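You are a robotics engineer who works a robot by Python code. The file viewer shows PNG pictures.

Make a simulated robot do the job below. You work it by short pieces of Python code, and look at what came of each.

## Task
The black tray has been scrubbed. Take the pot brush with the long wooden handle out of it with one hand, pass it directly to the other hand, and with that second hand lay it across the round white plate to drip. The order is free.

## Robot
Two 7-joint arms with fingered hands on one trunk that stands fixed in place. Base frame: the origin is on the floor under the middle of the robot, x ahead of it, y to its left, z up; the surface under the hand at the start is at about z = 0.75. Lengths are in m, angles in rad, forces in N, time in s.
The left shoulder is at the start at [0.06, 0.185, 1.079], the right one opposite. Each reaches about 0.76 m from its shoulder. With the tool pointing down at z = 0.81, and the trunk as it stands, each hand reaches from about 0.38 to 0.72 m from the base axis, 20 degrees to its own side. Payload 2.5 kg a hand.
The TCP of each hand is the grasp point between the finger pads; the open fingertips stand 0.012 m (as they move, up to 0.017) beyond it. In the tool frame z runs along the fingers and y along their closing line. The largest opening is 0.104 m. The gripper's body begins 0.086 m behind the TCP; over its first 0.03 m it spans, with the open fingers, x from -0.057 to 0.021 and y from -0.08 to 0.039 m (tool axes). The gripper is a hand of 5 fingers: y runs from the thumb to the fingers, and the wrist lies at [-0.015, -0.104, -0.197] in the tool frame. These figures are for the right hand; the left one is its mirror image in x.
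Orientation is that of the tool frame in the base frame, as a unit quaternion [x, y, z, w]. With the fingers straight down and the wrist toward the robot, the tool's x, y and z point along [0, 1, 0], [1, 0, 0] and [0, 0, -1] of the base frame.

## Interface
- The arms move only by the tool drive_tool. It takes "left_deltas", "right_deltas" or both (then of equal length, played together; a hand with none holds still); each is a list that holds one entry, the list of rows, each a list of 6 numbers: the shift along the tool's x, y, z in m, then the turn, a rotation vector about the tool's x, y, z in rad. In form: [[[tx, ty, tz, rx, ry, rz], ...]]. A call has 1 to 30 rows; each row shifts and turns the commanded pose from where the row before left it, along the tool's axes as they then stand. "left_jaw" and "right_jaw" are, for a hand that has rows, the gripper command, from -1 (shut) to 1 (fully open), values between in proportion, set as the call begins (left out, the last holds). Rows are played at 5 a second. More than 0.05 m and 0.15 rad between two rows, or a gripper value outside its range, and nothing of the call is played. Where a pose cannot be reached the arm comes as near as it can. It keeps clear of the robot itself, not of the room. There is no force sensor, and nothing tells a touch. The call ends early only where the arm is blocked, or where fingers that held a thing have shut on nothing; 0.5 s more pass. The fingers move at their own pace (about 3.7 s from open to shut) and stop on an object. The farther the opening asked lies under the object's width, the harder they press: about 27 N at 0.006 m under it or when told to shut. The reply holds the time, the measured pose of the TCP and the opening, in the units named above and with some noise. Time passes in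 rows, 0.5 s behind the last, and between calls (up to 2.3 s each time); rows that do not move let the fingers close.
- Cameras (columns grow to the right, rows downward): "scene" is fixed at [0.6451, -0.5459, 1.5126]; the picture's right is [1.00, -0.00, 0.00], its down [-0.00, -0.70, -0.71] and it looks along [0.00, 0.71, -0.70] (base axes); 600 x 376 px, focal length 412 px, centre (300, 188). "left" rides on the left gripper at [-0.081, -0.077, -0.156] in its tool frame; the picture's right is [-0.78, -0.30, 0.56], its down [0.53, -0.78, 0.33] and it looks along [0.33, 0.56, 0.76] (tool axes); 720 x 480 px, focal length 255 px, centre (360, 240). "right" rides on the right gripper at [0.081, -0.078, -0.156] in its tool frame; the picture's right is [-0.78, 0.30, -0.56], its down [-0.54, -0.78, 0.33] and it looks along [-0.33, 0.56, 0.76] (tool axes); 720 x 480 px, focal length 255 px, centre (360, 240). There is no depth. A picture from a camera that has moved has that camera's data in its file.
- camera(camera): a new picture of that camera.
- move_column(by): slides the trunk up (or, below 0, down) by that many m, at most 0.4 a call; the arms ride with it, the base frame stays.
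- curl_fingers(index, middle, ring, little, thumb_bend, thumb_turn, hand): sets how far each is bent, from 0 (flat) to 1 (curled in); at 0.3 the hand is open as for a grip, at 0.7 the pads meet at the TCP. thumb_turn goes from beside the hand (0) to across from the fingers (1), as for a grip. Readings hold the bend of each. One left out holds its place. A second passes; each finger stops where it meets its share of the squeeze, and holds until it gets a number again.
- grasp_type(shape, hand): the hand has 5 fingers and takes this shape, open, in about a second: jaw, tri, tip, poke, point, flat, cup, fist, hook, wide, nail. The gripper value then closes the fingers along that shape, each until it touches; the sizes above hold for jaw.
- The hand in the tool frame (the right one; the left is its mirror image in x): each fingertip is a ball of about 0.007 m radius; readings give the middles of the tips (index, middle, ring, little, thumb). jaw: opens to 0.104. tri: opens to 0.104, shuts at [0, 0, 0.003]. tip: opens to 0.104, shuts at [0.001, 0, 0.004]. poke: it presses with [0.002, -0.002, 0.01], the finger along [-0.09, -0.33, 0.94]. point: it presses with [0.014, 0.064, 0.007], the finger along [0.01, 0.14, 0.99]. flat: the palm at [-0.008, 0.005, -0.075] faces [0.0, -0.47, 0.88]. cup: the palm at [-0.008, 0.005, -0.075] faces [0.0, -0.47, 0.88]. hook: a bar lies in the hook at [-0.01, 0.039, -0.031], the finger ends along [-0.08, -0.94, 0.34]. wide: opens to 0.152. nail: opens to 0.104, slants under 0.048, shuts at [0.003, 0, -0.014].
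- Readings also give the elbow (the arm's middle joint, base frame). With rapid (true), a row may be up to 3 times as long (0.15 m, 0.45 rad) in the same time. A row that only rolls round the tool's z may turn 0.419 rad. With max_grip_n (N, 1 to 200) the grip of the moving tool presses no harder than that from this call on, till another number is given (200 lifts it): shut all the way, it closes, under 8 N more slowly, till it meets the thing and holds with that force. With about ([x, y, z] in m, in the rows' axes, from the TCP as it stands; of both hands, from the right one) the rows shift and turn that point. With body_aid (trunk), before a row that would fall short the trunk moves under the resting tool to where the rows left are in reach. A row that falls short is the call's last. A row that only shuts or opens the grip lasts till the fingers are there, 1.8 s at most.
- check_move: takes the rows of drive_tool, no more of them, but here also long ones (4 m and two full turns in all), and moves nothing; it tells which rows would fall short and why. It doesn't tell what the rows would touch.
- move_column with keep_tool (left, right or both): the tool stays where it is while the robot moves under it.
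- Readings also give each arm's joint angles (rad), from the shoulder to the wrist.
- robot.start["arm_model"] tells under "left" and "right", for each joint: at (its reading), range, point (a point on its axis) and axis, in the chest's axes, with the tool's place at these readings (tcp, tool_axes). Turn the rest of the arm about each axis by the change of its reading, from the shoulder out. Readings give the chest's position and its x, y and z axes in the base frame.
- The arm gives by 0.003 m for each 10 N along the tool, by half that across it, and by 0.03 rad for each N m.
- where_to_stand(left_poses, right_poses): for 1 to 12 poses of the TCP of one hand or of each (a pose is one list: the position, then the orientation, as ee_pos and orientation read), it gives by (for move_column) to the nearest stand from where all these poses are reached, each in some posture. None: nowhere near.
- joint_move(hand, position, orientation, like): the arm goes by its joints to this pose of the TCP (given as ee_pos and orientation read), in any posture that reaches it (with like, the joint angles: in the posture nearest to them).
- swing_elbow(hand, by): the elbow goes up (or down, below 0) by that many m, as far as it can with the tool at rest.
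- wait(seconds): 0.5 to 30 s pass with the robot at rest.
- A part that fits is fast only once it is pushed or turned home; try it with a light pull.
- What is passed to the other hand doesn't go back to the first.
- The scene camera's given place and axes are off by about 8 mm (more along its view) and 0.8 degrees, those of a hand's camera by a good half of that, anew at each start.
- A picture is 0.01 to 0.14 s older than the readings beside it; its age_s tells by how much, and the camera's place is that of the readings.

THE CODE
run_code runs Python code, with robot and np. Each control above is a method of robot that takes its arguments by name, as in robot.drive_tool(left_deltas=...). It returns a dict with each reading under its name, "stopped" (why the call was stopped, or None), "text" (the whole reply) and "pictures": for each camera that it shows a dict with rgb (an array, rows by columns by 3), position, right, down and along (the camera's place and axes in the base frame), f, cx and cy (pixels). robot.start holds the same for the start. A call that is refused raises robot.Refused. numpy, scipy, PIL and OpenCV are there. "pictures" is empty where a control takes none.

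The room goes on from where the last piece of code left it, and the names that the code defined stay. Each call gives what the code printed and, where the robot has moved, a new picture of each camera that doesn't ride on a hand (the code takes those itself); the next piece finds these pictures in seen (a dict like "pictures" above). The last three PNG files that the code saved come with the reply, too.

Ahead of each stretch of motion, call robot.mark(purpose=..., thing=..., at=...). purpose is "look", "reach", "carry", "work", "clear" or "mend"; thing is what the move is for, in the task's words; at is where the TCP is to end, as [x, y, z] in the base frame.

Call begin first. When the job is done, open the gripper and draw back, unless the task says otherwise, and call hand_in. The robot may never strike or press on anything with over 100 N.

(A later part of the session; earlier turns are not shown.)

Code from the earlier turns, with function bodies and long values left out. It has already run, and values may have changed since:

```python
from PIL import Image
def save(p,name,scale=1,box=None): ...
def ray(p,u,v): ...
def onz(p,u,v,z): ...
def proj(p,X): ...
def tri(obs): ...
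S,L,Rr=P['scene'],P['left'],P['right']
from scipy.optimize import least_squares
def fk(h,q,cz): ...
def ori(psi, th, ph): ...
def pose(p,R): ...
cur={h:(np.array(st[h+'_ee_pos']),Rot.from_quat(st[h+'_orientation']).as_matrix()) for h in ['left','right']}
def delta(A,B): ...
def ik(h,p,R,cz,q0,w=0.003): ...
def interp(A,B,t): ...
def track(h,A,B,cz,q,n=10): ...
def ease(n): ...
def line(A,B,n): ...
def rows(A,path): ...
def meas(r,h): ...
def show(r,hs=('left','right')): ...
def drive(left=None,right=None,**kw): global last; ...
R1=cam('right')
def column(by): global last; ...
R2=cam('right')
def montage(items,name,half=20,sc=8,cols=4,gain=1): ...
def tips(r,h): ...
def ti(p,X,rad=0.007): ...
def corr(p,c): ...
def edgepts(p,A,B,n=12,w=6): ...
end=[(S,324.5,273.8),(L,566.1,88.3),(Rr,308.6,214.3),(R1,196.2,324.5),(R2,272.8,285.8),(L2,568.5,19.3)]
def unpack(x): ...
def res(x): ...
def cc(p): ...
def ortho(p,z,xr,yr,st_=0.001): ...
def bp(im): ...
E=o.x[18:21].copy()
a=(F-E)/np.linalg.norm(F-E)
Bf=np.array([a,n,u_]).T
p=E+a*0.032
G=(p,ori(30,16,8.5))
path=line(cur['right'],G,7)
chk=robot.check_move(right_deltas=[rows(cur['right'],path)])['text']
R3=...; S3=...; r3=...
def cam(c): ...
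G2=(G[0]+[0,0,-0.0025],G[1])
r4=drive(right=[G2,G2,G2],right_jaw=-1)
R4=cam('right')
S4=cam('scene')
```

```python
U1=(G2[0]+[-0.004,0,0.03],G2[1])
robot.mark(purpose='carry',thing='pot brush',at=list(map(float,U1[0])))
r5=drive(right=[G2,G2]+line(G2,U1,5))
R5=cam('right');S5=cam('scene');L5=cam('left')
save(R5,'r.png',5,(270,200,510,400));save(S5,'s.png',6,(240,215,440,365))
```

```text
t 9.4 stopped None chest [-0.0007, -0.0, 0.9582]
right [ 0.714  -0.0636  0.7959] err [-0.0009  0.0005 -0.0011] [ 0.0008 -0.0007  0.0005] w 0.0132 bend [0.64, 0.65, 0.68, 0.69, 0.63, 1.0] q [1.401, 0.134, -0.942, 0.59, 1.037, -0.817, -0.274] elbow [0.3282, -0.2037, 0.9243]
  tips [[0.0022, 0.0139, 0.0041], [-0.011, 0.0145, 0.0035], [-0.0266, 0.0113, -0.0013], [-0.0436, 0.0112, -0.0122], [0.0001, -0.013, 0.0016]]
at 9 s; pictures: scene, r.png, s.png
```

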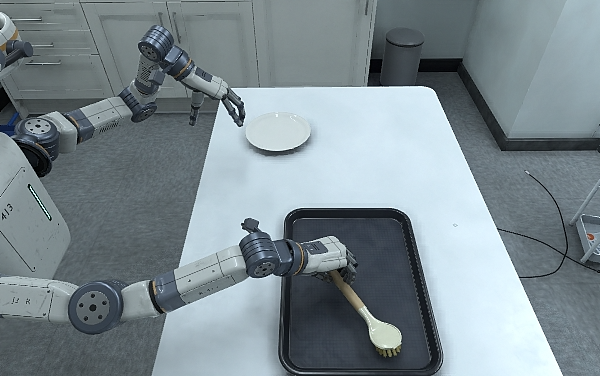

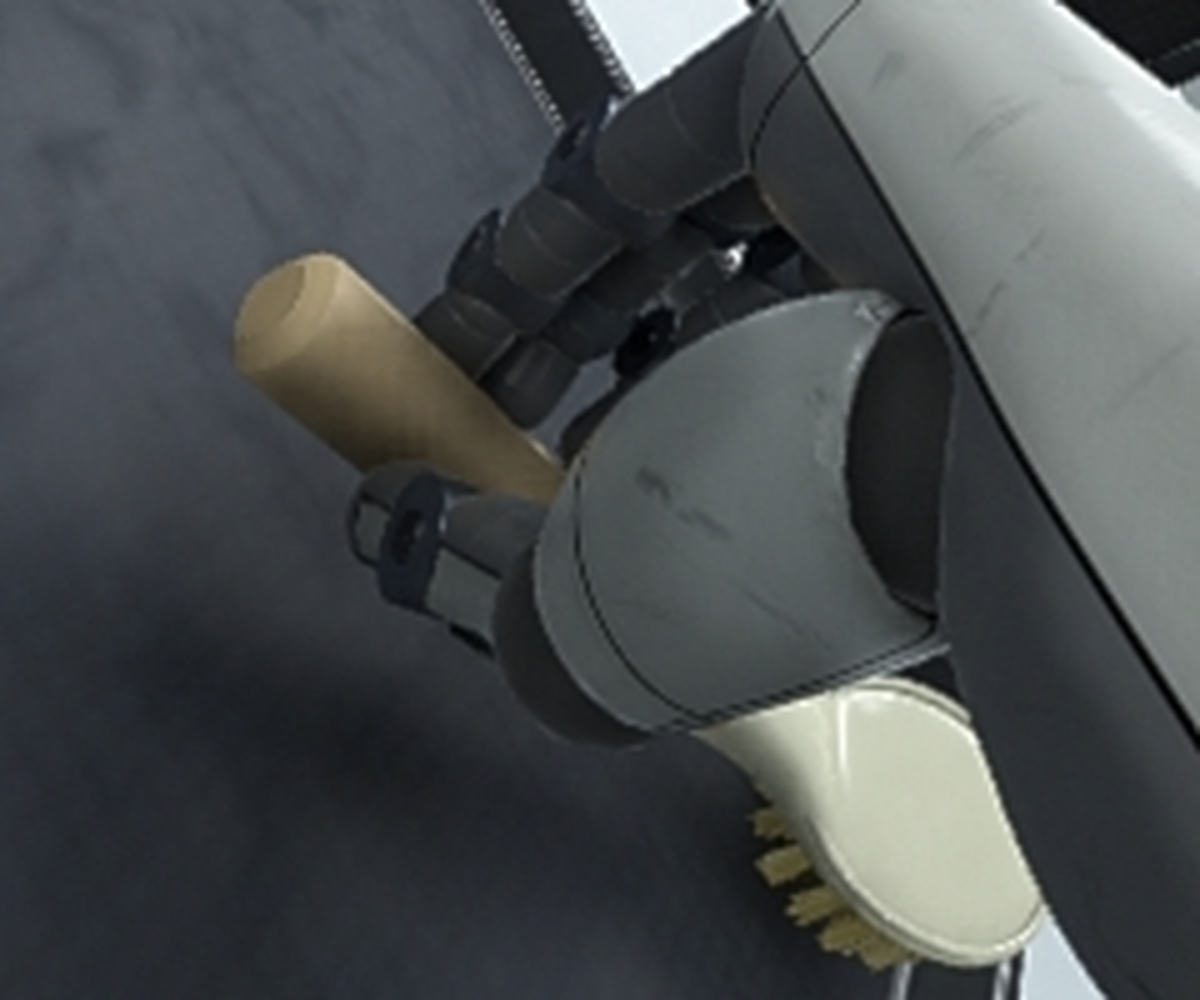

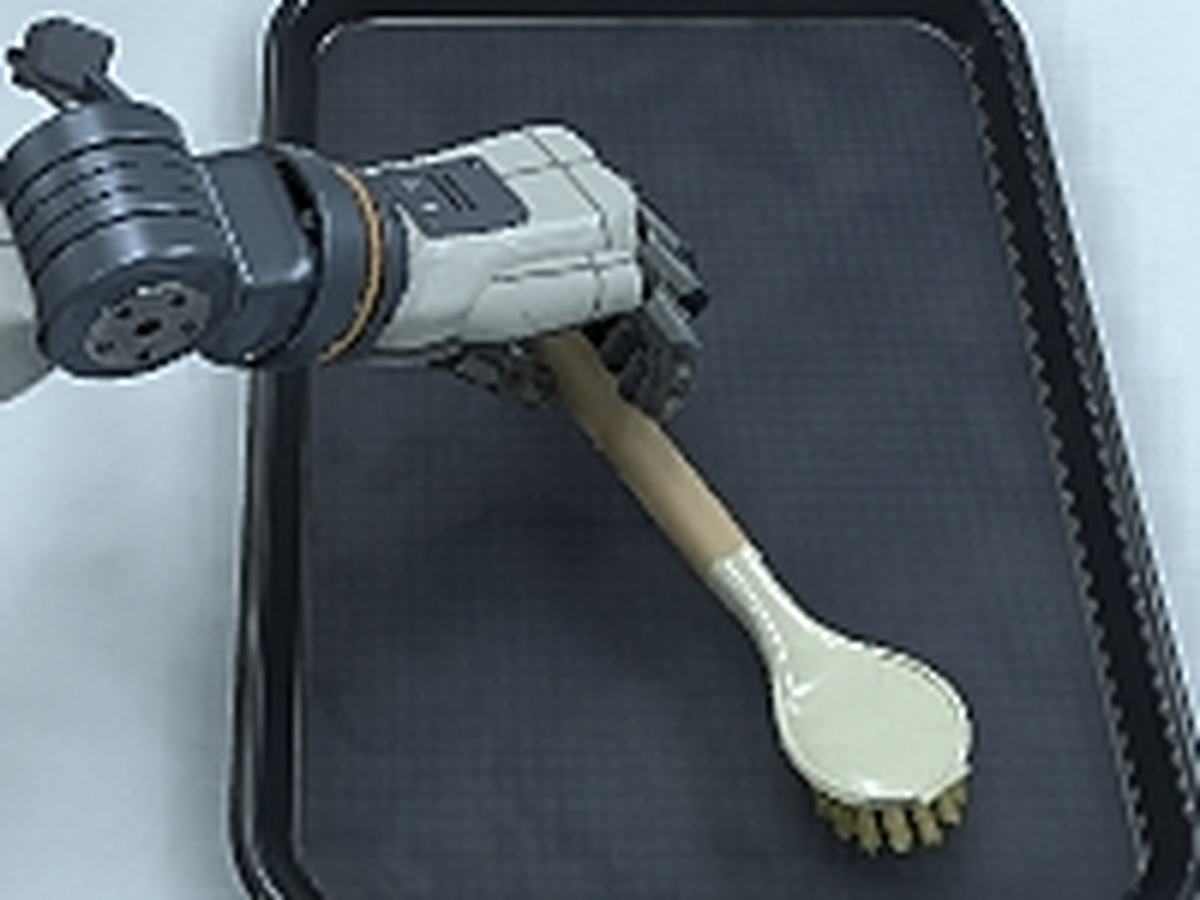

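```python
save(L5,'l.png',8,(520,0,660,80))
fs=(cc(S5),240+738/6,215+570/6)
er=(cc(R5),270+272/5,200+305/5)
M5=meas(r5,'right')
# head tip (scraper middle)
tip0,e0=tri([(cc(S),413.3,329.3),(cc(R1),366.3,375),(cc(R2),449,358.5)]);print('tip0',tip0,e0,(tip0-E)@Bf)
hc,e=tri([(cc(S5),240+876/6,215+722/6),(cc(R5),270+925/5,200+822/5)]);print('head',hc,e)
def res(x):
    E_=x[:3];a_=x[3:]/np.linalg.norm(x[3:]);F_=E_+a_*0.121
    r=list(proj(fs[0],F_)-fs[1:])+list(proj(er[0],E_)-er[1:])+[np.linalg.norm(x[3:])-1]
    for q,uu,vv in [(fs[0],240+585/6,215+380/6),(er[0],270+410/5,200+425/5),(er[0],270+745/5,200+705/5)]:
        oo,d=ray(q,uu,vv);m=np.cross(a_,d);m/=np.linalg.norm(m);r.append((oo-E_)@m*400)
    return r
o5=least_squares(res,np.r_[E+[0,0,.03],a]);print(o5.x,o5.fun)
E5=o5.x[:3];a5=o5.x[3:];print('F',E5+a5*.121,'tool',M5[1].T@(E5-M5[0]),M5[1].T@a5)
def frame(a):
    n=np.cross([0,0,1],a);n/=np.linalg.norm(n);return np.array([a,n,np.cross(a,n)]).T
print((tips(r5,'right')-E5)@frame(a5))
```

```text
tip0 [ 0.8483 -0.1951  0.8086] [0.0026, 0.0018, 0.0011] [0.2199 0.0038 0.0234]
head [ 0.8021 -0.195   0.7889] [0.001, 0.001]
[ 0.7025 -0.0367  0.7936  0.5307 -0.8439 -0.0789] [-0.1667 -0.2266 -0.0023  0.1759 -0.     -0.6801 -0.0622  0.2502]
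F [ 0.7667 -0.1389  0.784 ] tool [ 0.029   0.0039 -0.001 ] [-0.9734 -0.0253  0.2276]
[[ 0.027   0.01    0.004 ]
 [ 0.0397  0.0099  0.0077]
 [ 0.0539  0.005   0.0149]
 [ 0.068   0.0013  0.0289]
 [ 0.0292 -0.0166 -0.0004]]
at 9 s; pictures: l.png
```

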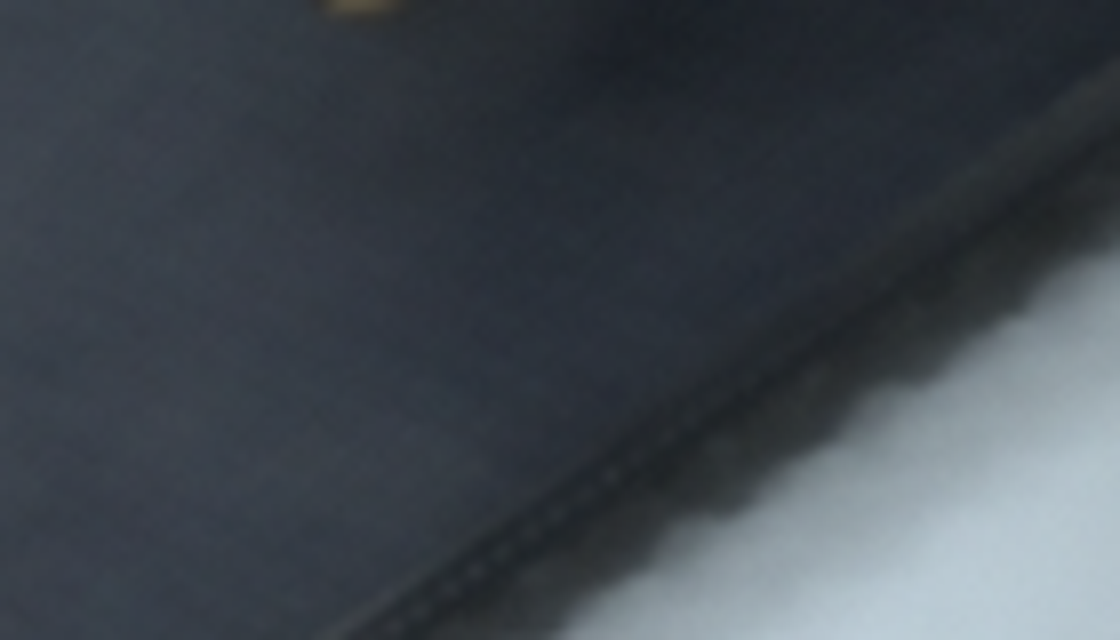

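```python
from scipy.interpolate import CubicSpline,PchipInterpolator
def spl(keys,n,ts=None):
    # keys: rows of x,y,z,psi,th,ph
    keys=np.array(keys,float);ts=np.linspace(0,1,len(keys)) if ts is None else ts
    f=PchipInterpolator(ts,keys);return [(k[:3],ori(*k[3:])) for k in f(ease(n))]
path=spl([[*cur['right'][0],30,16,8.5],[0.692,-0.018,0.788,20,16,12],[0.681,0.022,0.771,10,16,18]],14)
chk=robot.check_move(right_deltas=[rows(cur['right'],path)])['text'];print(chk)
if 'every row' in chk:
    robot.mark(purpose='mend',thing='pot brush',at=list(map(float,path[-1][0])))
    r6=drive(right=path)
    R6=cam('right');S6=cam('scene');L6=cam('left')
    save(R6,'r.png',4,(230,180,530,430));save(S6,'s.png',6,(240,185,440,335));save(L6,'l.png',5,(470,0,720,150))
```

```text
every row is in reach
right fingertips at the last pose, as now bent (base frame): [[0.695, 0.027, 0.77], [0.697, 0.015, 0.775], [0.695, 0.0, 0.783], [0.694, -0.012, 0.798], [0.67, 0.018, 0.766]]
t 12.5 stopped None chest [-0.0003, -0.0003, 0.9593]
right [0.6815 0.0222 0.7713] err [0.0005 0.0002 0.0003] [-0.002  -0.0008 -0.0024] w 0.0125 bend [0.65, 0.67, 0.7, 0.69, 0.63, 1.0] q [1.414, -0.094, -1.321, 0.716, 0.475, -1.023, 0.663] elbow [0.3252, -0.1399, 0.9216]
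  tips [[0.0075, 0.0127, 0.0042], [-0.0115, 0.0127, 0.0033], [-0.0269, 0.0091, -0.0009], [-0.0436, 0.0112, -0.0122], [-0.0004, -0.0142, 0.0021]]
at 13 s; pictures: scene, r.png, s.png, l.png
```

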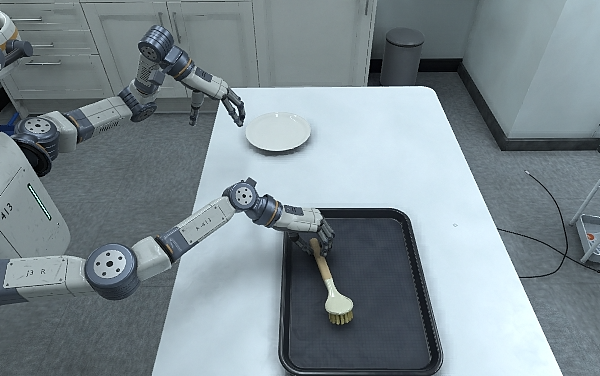

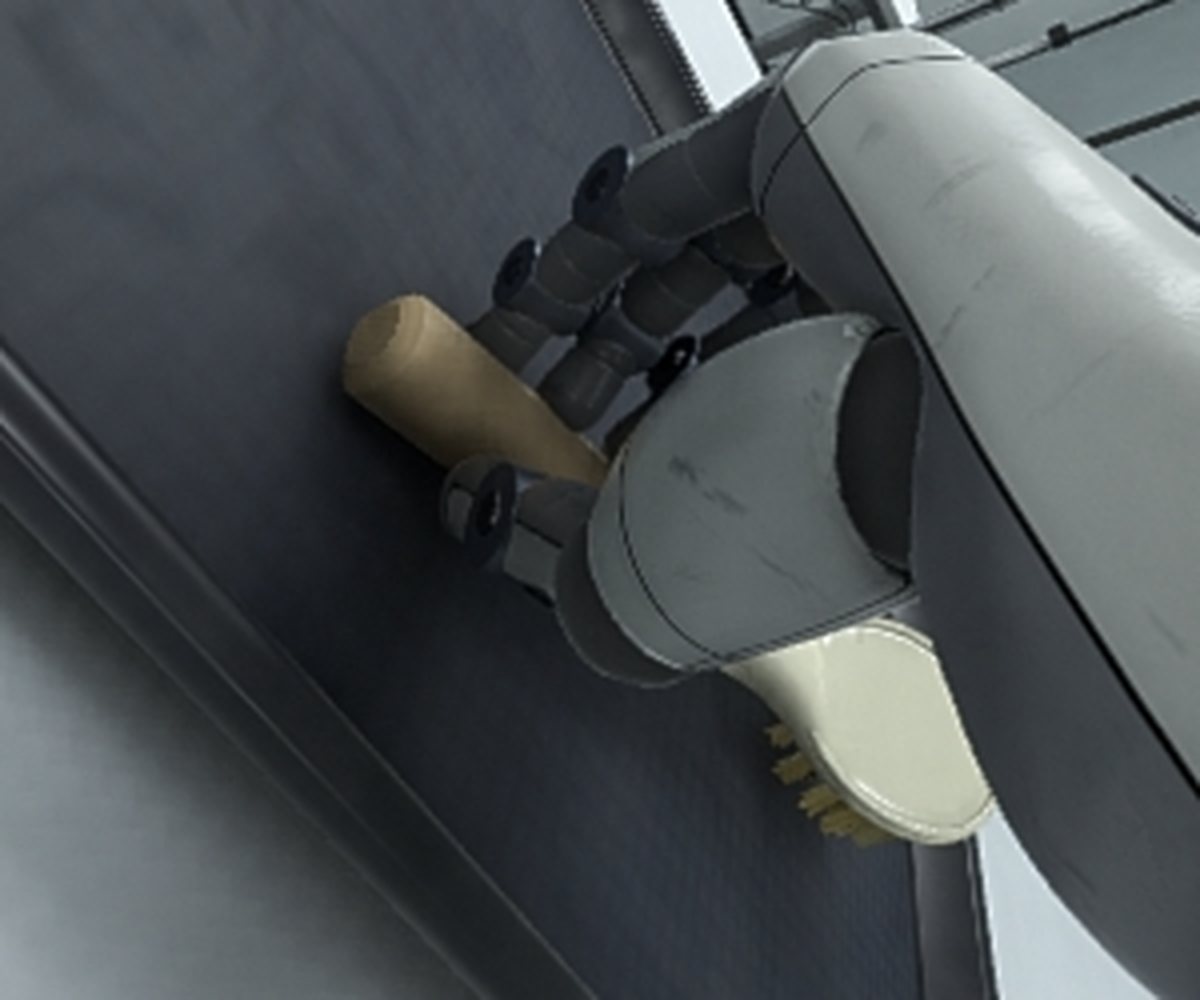

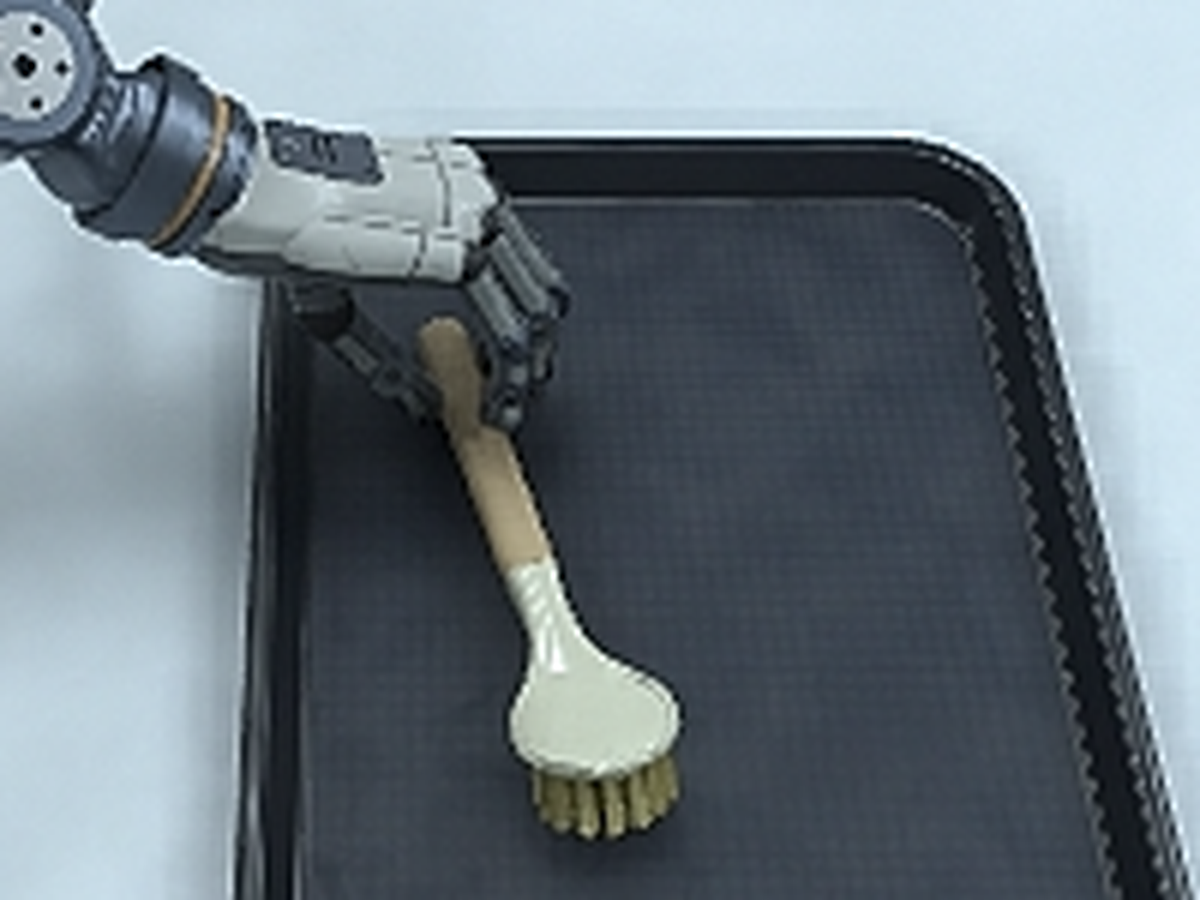

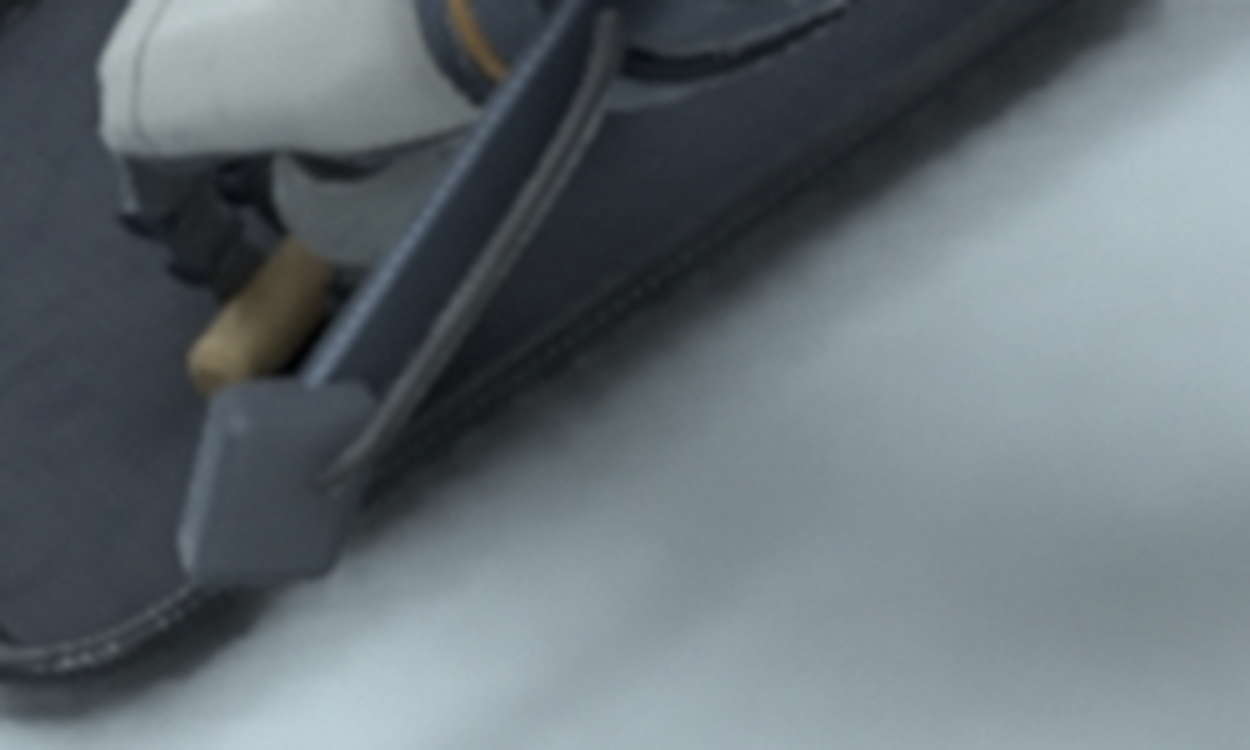

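```python
E6,e=tri([(cc(S6),240+440/6,185+338/6),(cc(R6),230+377/4,180+330/4),(cc(L6),470+208/5,372/5)]);print(E6,e)
F6=onz(cc(S6),240+530/6,185+575/6,0.7755);a6=(F6-E6)/np.linalg.norm(F6-E6);print(F6,np.linalg.norm(F6-E6),a6)
psi6=np.degrees(np.arctan2(a6[0],-a6[1]));print(psi6)
g=F6-a6*0.011
k0=[*cur['right'][0],10,16,18]
k1=[*(cur['right'][0]*0.7+g*0.3+[0,0,0.018]),10.5,17,11]
k2=[*(g+[0,0,0.018]),psi6,19,-3]
path=[cur['right']]*4+spl([k0,k1,k2],9,[0,0.4,1])
chk=robot.check_move(right_deltas=[rows(cur['right'],path)])['text'];print(chk)
if 'every row' in chk:
    robot.mark(purpose='reach',thing='pot brush',at=list(map(float,g)))
    r7=drive(right=path,right_jaw=2*0.04/0.104-1)
    R7=cam('right');S7=cam('scene');L7=cam('left')
    save(R7,'r.png',3,(150,130,550,430));save(S7,'s.png',6,(240,200,440,350));save(L7,'l.png',5,(470,0,720,150))
```

```text
[0.6772 0.05   0.7641] [0.0025, 0.0012, 0.0013]
[ 0.7034 -0.0666  0.7755] 0.12003878254954255 [ 0.2181 -0.9713  0.0946]
12.657028568491492
every row is in reach
right fingertips at the last pose, as now bent (base frame): [[0.713, -0.046, 0.793], [0.716, -0.064, 0.793], [0.715, -0.08, 0.795], [0.717, -0.097, 0.805], [0.689, -0.058, 0.786]]
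t 16.3 stopped None chest [0.0001, -0.0007, 0.9592]
right [ 0.7002 -0.0561  0.7936] err [-0.0008 -0.0002  0.0011] [-0.0001  0.0005 -0.0034] w 0.039 bend [0.55, 0.55, 0.55, 0.54, 0.56, 1.0] q [1.365, 0.276, -1.168, 0.929, 0.822, -0.801, 0.518] elbow [0.321, -0.2408, 0.9113]
  tips [[0.0053, 0.0274, 0.0037], [-0.0113, 0.0271, 0.004], [-0.0282, 0.0273, -0.0001], [-0.0433, 0.03, -0.0122], [0.0, -0.0293, 0.0036]]
at 16 s; pictures: scene, r.png, s.png, l.png
```

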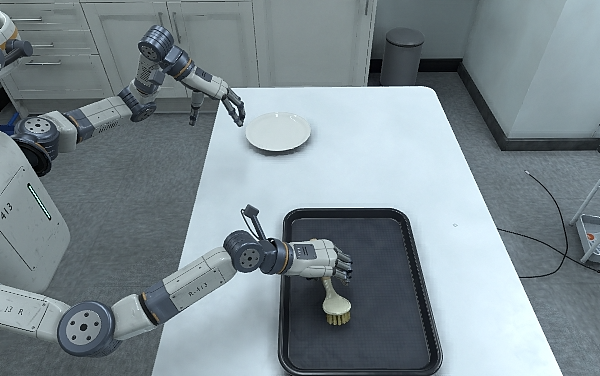

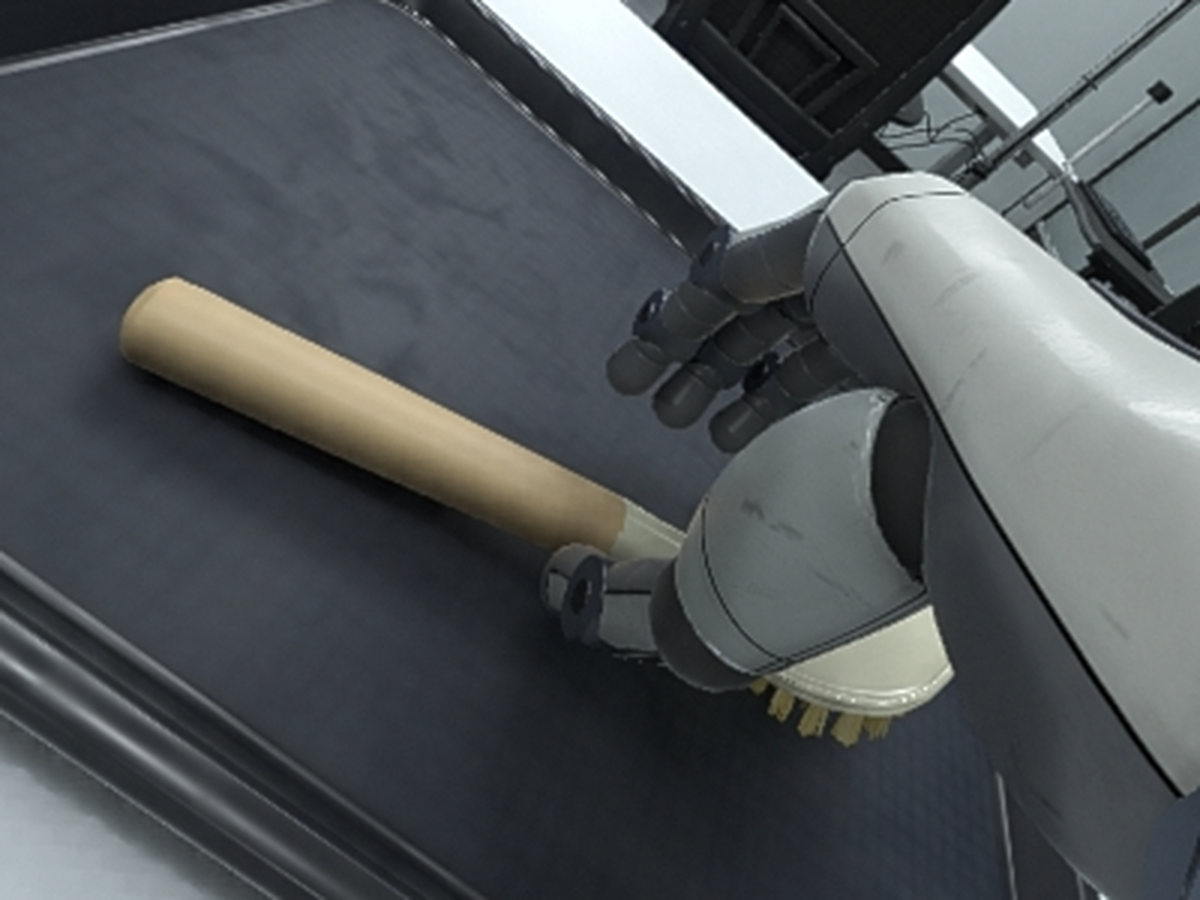

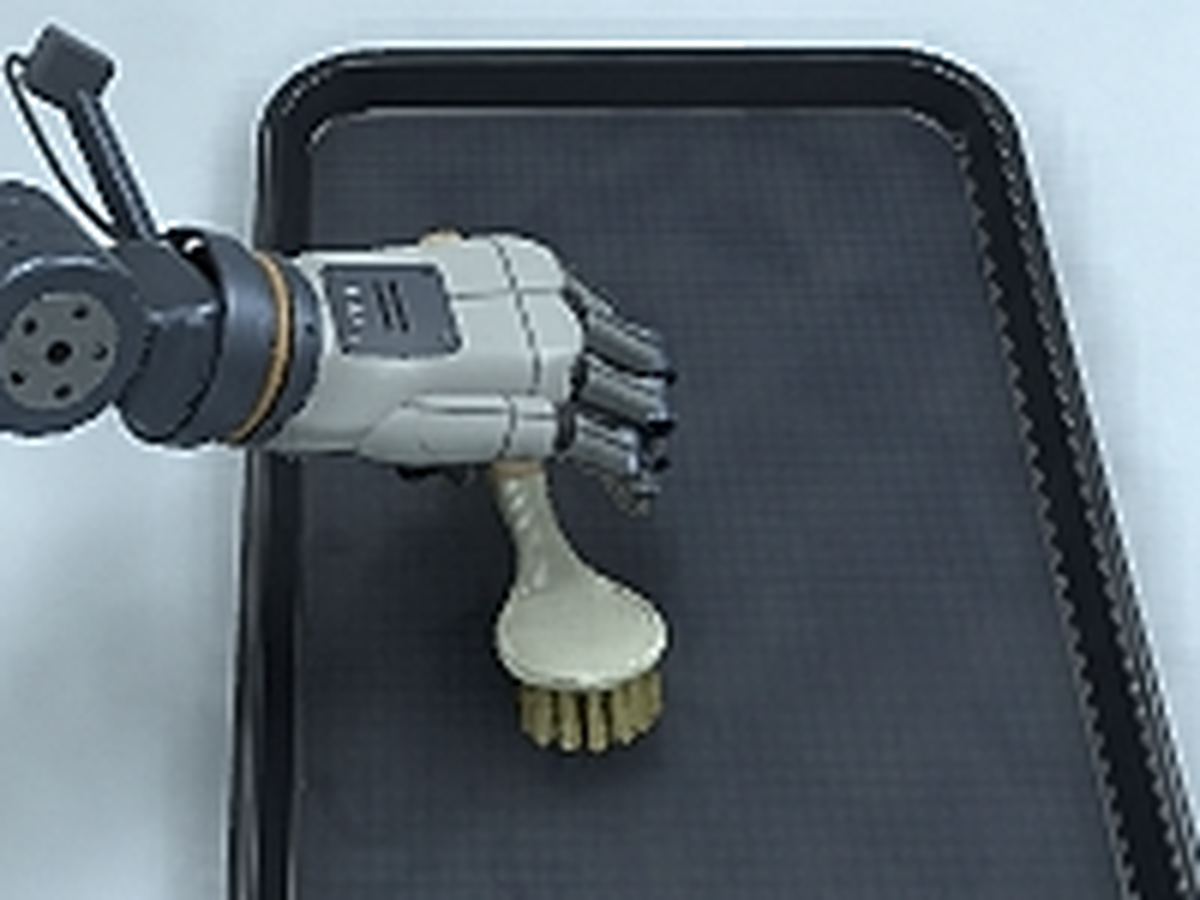

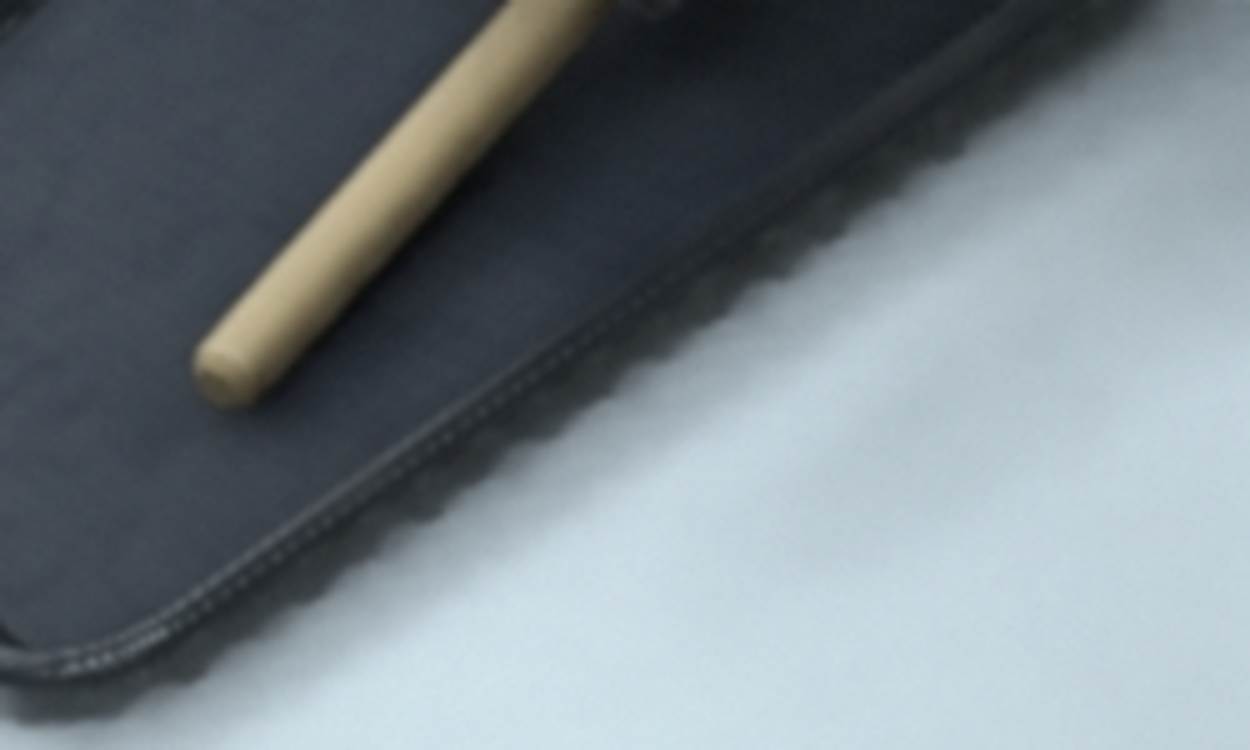

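```python
E7,e=tri([(cc(R7),150+141/3,130+314/3),(cc(L7),470+216/5,384/5),(cc(S7),240+437/6,200+252/6)]);print(E7,e)
F7,e=tri([(cc(R7),150+606/3,130+531/3),(cc(S7),240+519/6,200+484/6)]);print(F7,e,np.linalg.norm(F7-E7))
a7=(F7-E7)/np.linalg.norm(F7-E7);psi7=np.degrees(np.arctan2(a7[0],-a7[1]));print(a7,psi7)
def caps(h,T,q,cz,w=0.02):
    m=np.array([1 if h=='right' else -1,1,1]);y=w/2+0.007
    C={'cam':([.085,-.085,-.166],[.085,-.085,-.166],.024),'stalk':([.02,-.088,-.175],[.085,-.088,-.172],.016),
       'wr':([-.015,-.104,-.197],[-.015,-.055,-.132],.042),'palm1':([-.005,-.05,-.125],[.006,.02,-.07],.019),'palm2':([-.028,-.05,-.125],[-.04,.015,-.07],.019),
       'th1':([.002,-.03,-.09],[0,-.045,-.045],.021),'th2':([0,-.045,-.045],[0,-y,.003],.010),
       'ix1':([.011,.025,-.065],[.010,y+.018,-.03],.010),'ix2':([.010,y+.018,-.03],[.006,y,.004],.008)}
    out={k:(T[0]+T[1]@(np.array(A)*m),T[0]+T[1]@(np.array(B)*m),r) for k,(A,B,r) in C.items()}
    pts=fk(h,q,cz)[2];out['fore']=(pts[3],pts[5],.042)
    ax=np.cross(pts[5]-pts[4],pts[6]-pts[5]);ax/=np.linalg.norm(ax);out['hous']=(pts[5]-ax*.03,pts[5]+ax*.03,.04)
    return out
tt=np.linspace(0,1,15)[:,None]
def clear(A,B):
    o=[]
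    for k,(a0,a1,ra) in A.items():
        for l,(b0,b1,rb) in B.items():
            d=np.linalg.norm((a0+tt*(a1-a0))[:,None]-(b0+tt*(b1-b0))[None],axis=2).min()-ra-rb;o.append((round(float(d),3),k,l))
    return sorted(o)
for cz,z in [(0.959,0.85),(1.06,0.87)]:
 for thR,thL,phR,phL in [(30,-5,-12,5),(30,-5,-12,10),(25,-5,-15,12),(20,0,-15,15),(30,-10,-12,5)]:
    HR=(np.array([0.53,0.05,z]),ori(0,thR,phR));HL=(np.array([0.53,0.095,z]),ori(0,thL,phL))
    qR,e1=track('right',(cur['right'][0]+[0,0,cz-0.959],cur['right'][1]),HR,cz,r7['right_joint angles'],5)
    qL,e2=track('left',(cur['left'][0]+[0,0,cz-0.959],cur['left'][1]),HL,cz,r7['left_joint angles'],5)
    print(cz,thR,thL,phR,phL,qR.round(2),qL.round(2),round(e1,4),round(e2,4));print('   ',clear(caps('right',HR,qR,cz),caps('left',HL,qL,cz,0.04))[:9])
```

```text
[0.6755 0.0498 0.7611] [0.0011, 0.0007, 0.0017]
[ 0.6997 -0.0652  0.7741] [0.0, 0.0] 0.11825738432302106
[ 0.2049 -0.9726  0.1095] 11.899025897485366
0.959 30 -5 -12 5 [ 1.21  0.24 -1.18  1.89  0.15 -1.6   1.4 ] [ 1.24  0.4  -0.71  1.6   0.79 -1.83  0.75] 0.0001 0.0
    [(0.011, 'cam', 'fore'), (0.02, 'palm1', 'th1'), (0.02, 'th1', 'th1'), (0.021, 'ix2', 'ix2'), (0.021, 'stalk', 'fore'), (0.022, 'ix1', 'palm1'), (0.024, 'ix1', 'ix1'), (0.024, 'ix2', 'palm1'), (0.024, 'th2', 'th2')]
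0.959 30 -5 -12 10 [ 1.21  0.24 -1.18  1.89  0.15 -1.6   1.4 ] [ 1.2   0.43 -0.65  1.61  0.84 -1.79  0.76] 0.0001 0.0
    [(0.02, 'ix2', 'ix2'), (0.021, 'cam', 'fore'), (0.024, 'th1', 'th1'), (0.024, 'th2', 'th2'), (0.026, 'palm1', 'th1'), (0.027, 'ix1', 'palm1'), (0.028, 'ix1', 'ix1'), (0.028, 'th1', 'th2'), (0.029, 'cam', 'hous')]
0.959 25 -5 -15 12 [ 1.23  0.27 -1.15  1.87  0.28 -1.57  1.41] [ 1.18  0.44 -0.63  1.62  0.85 -1.77  0.77] 0.0 0.0
    [(0.014, 'cam', 'hous'), (0.02, 'ix2', 'ix2'), (0.022, 'stalk', 'hous'), (0.023, 'cam', 'fore'), (0.024, 'th2', 'th2'), (0.026, 'th1', 'th1'), (0.029, 'ix1', 'ix1'), (0.03, 'th1', 'th2'), (0.031, 'cam', 'wr')]
0.959 20 0 -15 15 [ 1.28  0.27 -1.14  1.82  0.42 -1.56  1.39] [ 1.11  0.48 -0.59  1.73  0.82 -1.7   0.81] 0.0 0.0
    [(-0.01, 'cam', 'hous'), (-0.003, 'stalk', 'hous'), (0.011, 'cam', 'wr'), (0.014, 'cam', 'fore'), (0.019, 'cam', 'stalk'), (0.019, 'ix2', 'ix2'), (0.022, 'stalk', 'wr'), (0.023, 'stalk', 'fore'), (0.024, 'th2', 'th2')]
0.959 30 -10 -12 5 [ 1.21  0.24 -1.18  1.89  0.15 -1.6   1.4 ] [ 1.29  0.37 -0.71  1.48  0.84 -1.86  0.72] 0.0001 0.0
    [(0.018, 'cam', 'fore'), (0.02, 'palm1', 'th1'), (0.021, 'ix2', 'ix2'), (0.023, 'ix1', 'palm1'), (0.023, 'th1', 'th1'), (0.025, 'ix1', 'ix1'), (0.025, 'ix1', 'th1'), (0.025, 'ix2', 'palm1'), (0.025, 'th2', 'th2')]
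1.06 30 -5 -12 5 [ 0.99  0.26 -1.24  1.85 -0.07 -1.47  1.44] [ 1.03  0.44 -0.74  1.66  0.69 -1.68  0.76] 0.0001 0.0
    [(0.017, 'cam', 'fore'), (0.02, 'palm1', 'th1'), (0.02, 'th1', 'th1'), (0.021, 'ix2', 'ix2'), (0.022, 'ix1', 'palm1'), (0.024, 'ix1', 'ix1'), (0.024, 'ix2', 'palm1'), (0.024, 'th2', 'th2'), (0.025, 'stalk', 'fore')]
1.06 30 -5 -12 10 [ 0.99  0.26 -1.24  1.85 -0.07 -1.47  1.44] [ 0.99  0.46 -0.68  1.67  0.74 -1.63  0.76] 0.0001 0.0
    [(0.02, 'ix2', 'ix2'), (0.024, 'th1', 'th1'), (0.024, 'th2', 'th2'), (0.025, 'cam', 'fore'), (0.026, 'palm1', 'th1'), (0.027, 'ix1', 'palm1'), (0.028, 'ix1', 'ix1'), (0.028, 'th1', 'th2'), (0.029, 'cam', 'hous')]
1.06 25 -5 -15 12 [ 1.02  0.28 -1.2   1.85  0.07 -1.44  1.45] [ 0.97  0.47 -0.66  1.67  0.76 -1.61  0.76] 0.0001 0.0
    [(0.014, 'cam', 'hous'), (0.02, 'ix2', 'ix2'), (0.022, 'stalk', 'hous'), (0.024, 'th2', 'th2'), (0.026, 'cam', 'fore'), (0.026, 'th1', 'th1'), (0.029, 'ix1', 'ix1'), (0.03, 'th1', 'th2'), (0.031, 'cam', 'wr')]
1.06 20 0 -15 15 [ 1.07  0.29 -1.19  1.81  0.22 -1.43  1.42] [ 0.89  0.51 -0.62  1.77  0.71 -1.53  0.8 ] 0.0 0.0
    [(-0.01, 'cam', 'hous'), (-0.003, 'stalk', 'hous'), (0.011, 'cam', 'wr'), (0.015, 'cam', 'fore'), (0.019, 'cam', 'stalk'), (0.019, 'ix2', 'ix2'), (0.022, 'stalk', 'wr'), (0.024, 'stalk', 'fore'), (0.024, 'th2', 'th2')]
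1.06 30 -10 -12 5 [ 0.99  0.26 -1.24  1.85 -0.07 -1.47  1.44] [ 1.08  0.41 -0.74  1.56  0.75 -1.71  0.72] 0.0001 0.0
    [(0.02, 'palm1', 'th1'), (0.021, 'ix2', 'ix2'), (0.023, 'ix1', 'palm1'), (0.023, 'th1', 'th1'), (0.024, 'cam', 'fore'), (0.025, 'ix1', 'ix1'), (0.025, 'ix1', 'th1'), (0.025, 'ix2', 'palm1'), (0.025, 'th2', 'th2')]
at 16 s; pictures: none, as the robot has not moved
```

```python
g=F7-a7*0.009;g[2]=0.7718
G3=(g,ori(psi7,19,-5))
robot.mark(purpose='reach',thing='pot brush',at=list(map(float,g)))
r8=drive(right=line(cur['right'],(g+[0,0,0.001],G3[1]),5),right_jaw=2*0.033/0.104-1)
r9=drive(right=[G3]*7,right_jaw=-1)
R9=cam('right');S9=cam('scene')
print((tips(r9,'right')-E7)@frame(a7),tips(r9,'right')[:,2])
save(R9,'r.png',3,(150,130,550,430));save(S9,'s.png',6,(240,200,440,350))
```

```text
t 17.8 stopped None chest [0.0001, -0.0007, 0.9592]
right [ 0.6978 -0.0571  0.7732] err [-0.     -0.0007  0.0004] [-0.0004 -0.0008 -0.0011] w 0.0334 bend [0.57, 0.57, 0.57, 0.57, 0.57, 1.0] q [1.314, 0.291, -1.161, 0.949, 0.791, -0.77, 0.569] elbow [0.3174, -0.2417, 0.899]
  tips [[0.0058, 0.0229, 0.0038], [-0.0109, 0.024, 0.0044], [-0.0276, 0.024, -0.0001], [-0.0431, 0.0265, -0.0125], [-0.0006, -0.0246, 0.0022]]
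t 21.1 stopped None chest [0.0001, -0.0007, 0.9592]
right [ 0.6974 -0.0564  0.7717] err [-0.0004  0.     -0.0001] [-0.0004 -0.0008 -0.0011] w 0.0004 bend [0.7, 0.72, 0.71, 0.71, 0.71, 1.0] q [1.312, 0.291, -1.162, 0.949, 0.789, -0.768, 0.569] elbow [0.3174, -0.2417, 0.899]
  tips [[0.0059, 0.0081, 0.0036], [-0.0113, -0.0012, 0.0016], [-0.0274, 0.0006, -0.0001], [-0.0421, 0.0069, -0.0128], [0.0005, 0.0006, -0.0013]]
[[ 0.103   0.0084 -0.001 ]
 [ 0.1197 -0.001  -0.0054]
 [ 0.1359  0.0001 -0.0064]
 [ 0.1531  0.002   0.0045]
 [ 0.1088 -0.0003  0.0001]] [0.7714 0.7688 0.7696 0.7824 0.7732]
at 21 s; pictures: scene, r.png, s.png
```

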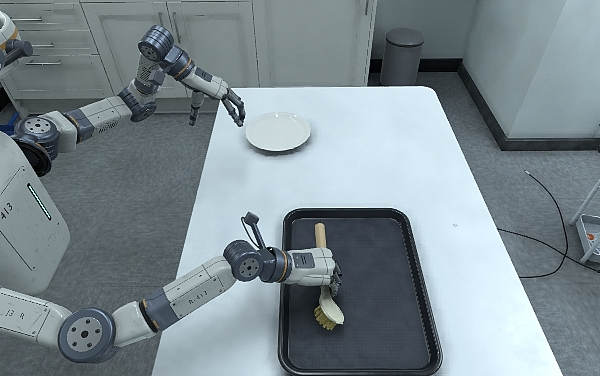

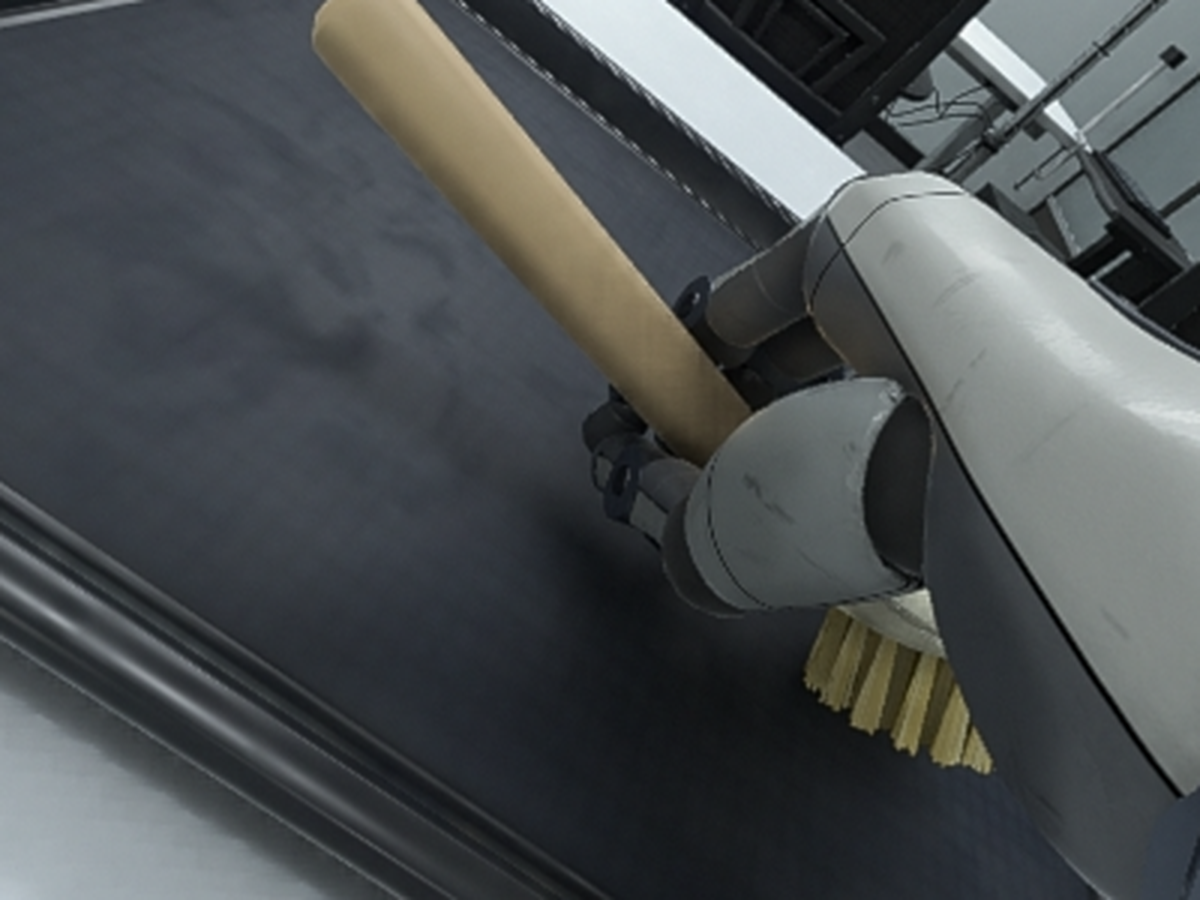

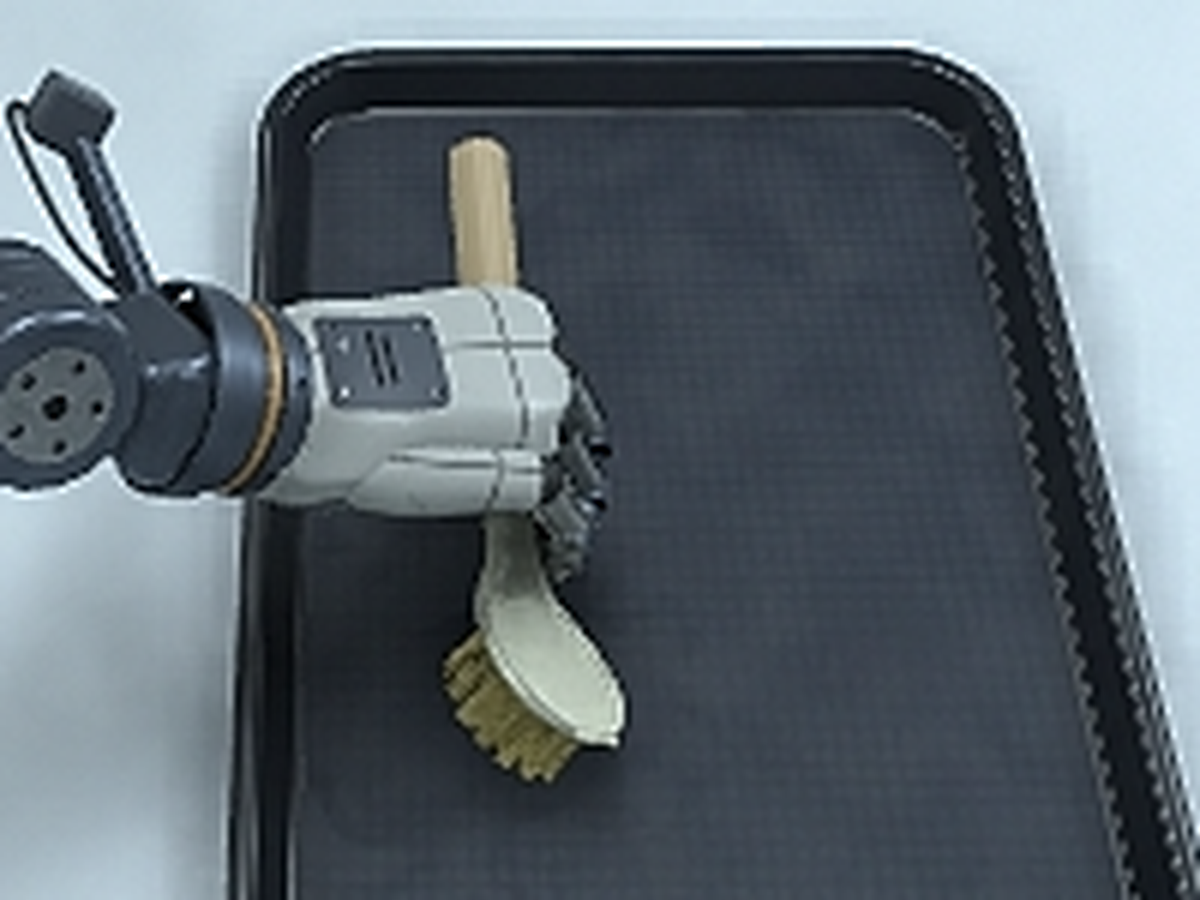

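```python
L9=cam('left')
save(L9,'l.png',6,(450,0,650,120));save(S9,'s.png',12,(295,265,365,340));
im=Image.fromarray(np.clip(np.array(R9['rgb'])*1.7,0,255).astype(np.uint8)).crop((320,200,520,400)).resize((1200,1200),Image.LANCZOS);im.save('r.png')
E9,e=tri([(cc(R9),150+350/3,130+3/3),(cc(S9),240+479/6,200+158/6)]);print(E9,e,proj(cc(L9),E9))
def fitaxis(E0,a0,pts,lines):
    def res(x):
        E_=x[:3];a_=x[3:]/np.linalg.norm(x[3:]);r=[np.linalg.norm(x[3:])-1]
        for q,s,uu,vv in pts: r+=list(proj(q,E_+a_*s)-[uu,vv])
        for q,uu,vv in lines:
            oo,d=ray(q,uu,vv);m=np.cross(a_,E_-oo);m/=np.linalg.norm(m);r.append(d@m*q['f'])
        return r
    o=least_squares(res,np.r_[E0,a0]);print('res',o.fun.round(1));return o.x[:3],o.x[3:]/np.linalg.norm(o.x[3:])
E9,a9=fitaxis(E9,a7,[(cc(R9),0,150+350/3,130+3/3),(cc(S9),0,240+479/6,200+158/6)],[(cc(R9),150+665/3,130+372/3),(cc(S9),240+487/6,200+280/6),(cc(S9),240+510/6,200+525/6)])
print(E9,a9,E9+a9*.12);M9=meas(r9,'right');print(M9[1].T@(E9+a9*.11-M9[0]),M9[1].T@a9)
print((tips(r9,'right')-E9)@frame(a9))
```

```text
[0.6884 0.0387 0.8305] [0.0017, 0.0017] [509.9036  18.2398]
res [ 0.   0.1  0.3 -0.2 -1.5  0.  -0.3  0.1]
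[0.688  0.0396 0.8317] [ 0.0438 -0.9638 -0.263 ] [ 0.6932 -0.076   0.8002]
[-0.0061  0.0041 -0.0322] [-0.9711 -0.2069  0.1193]
[[ 0.1018  0.0128 -0.0347]
 [ 0.1202  0.0062 -0.0324]
 [ 0.1352  0.01   -0.0275]
 [ 0.1467  0.0144 -0.0112]
 [ 0.108   0.0051 -0.0313]]
at 21 s; pictures: l.png, s.png, r.png
```

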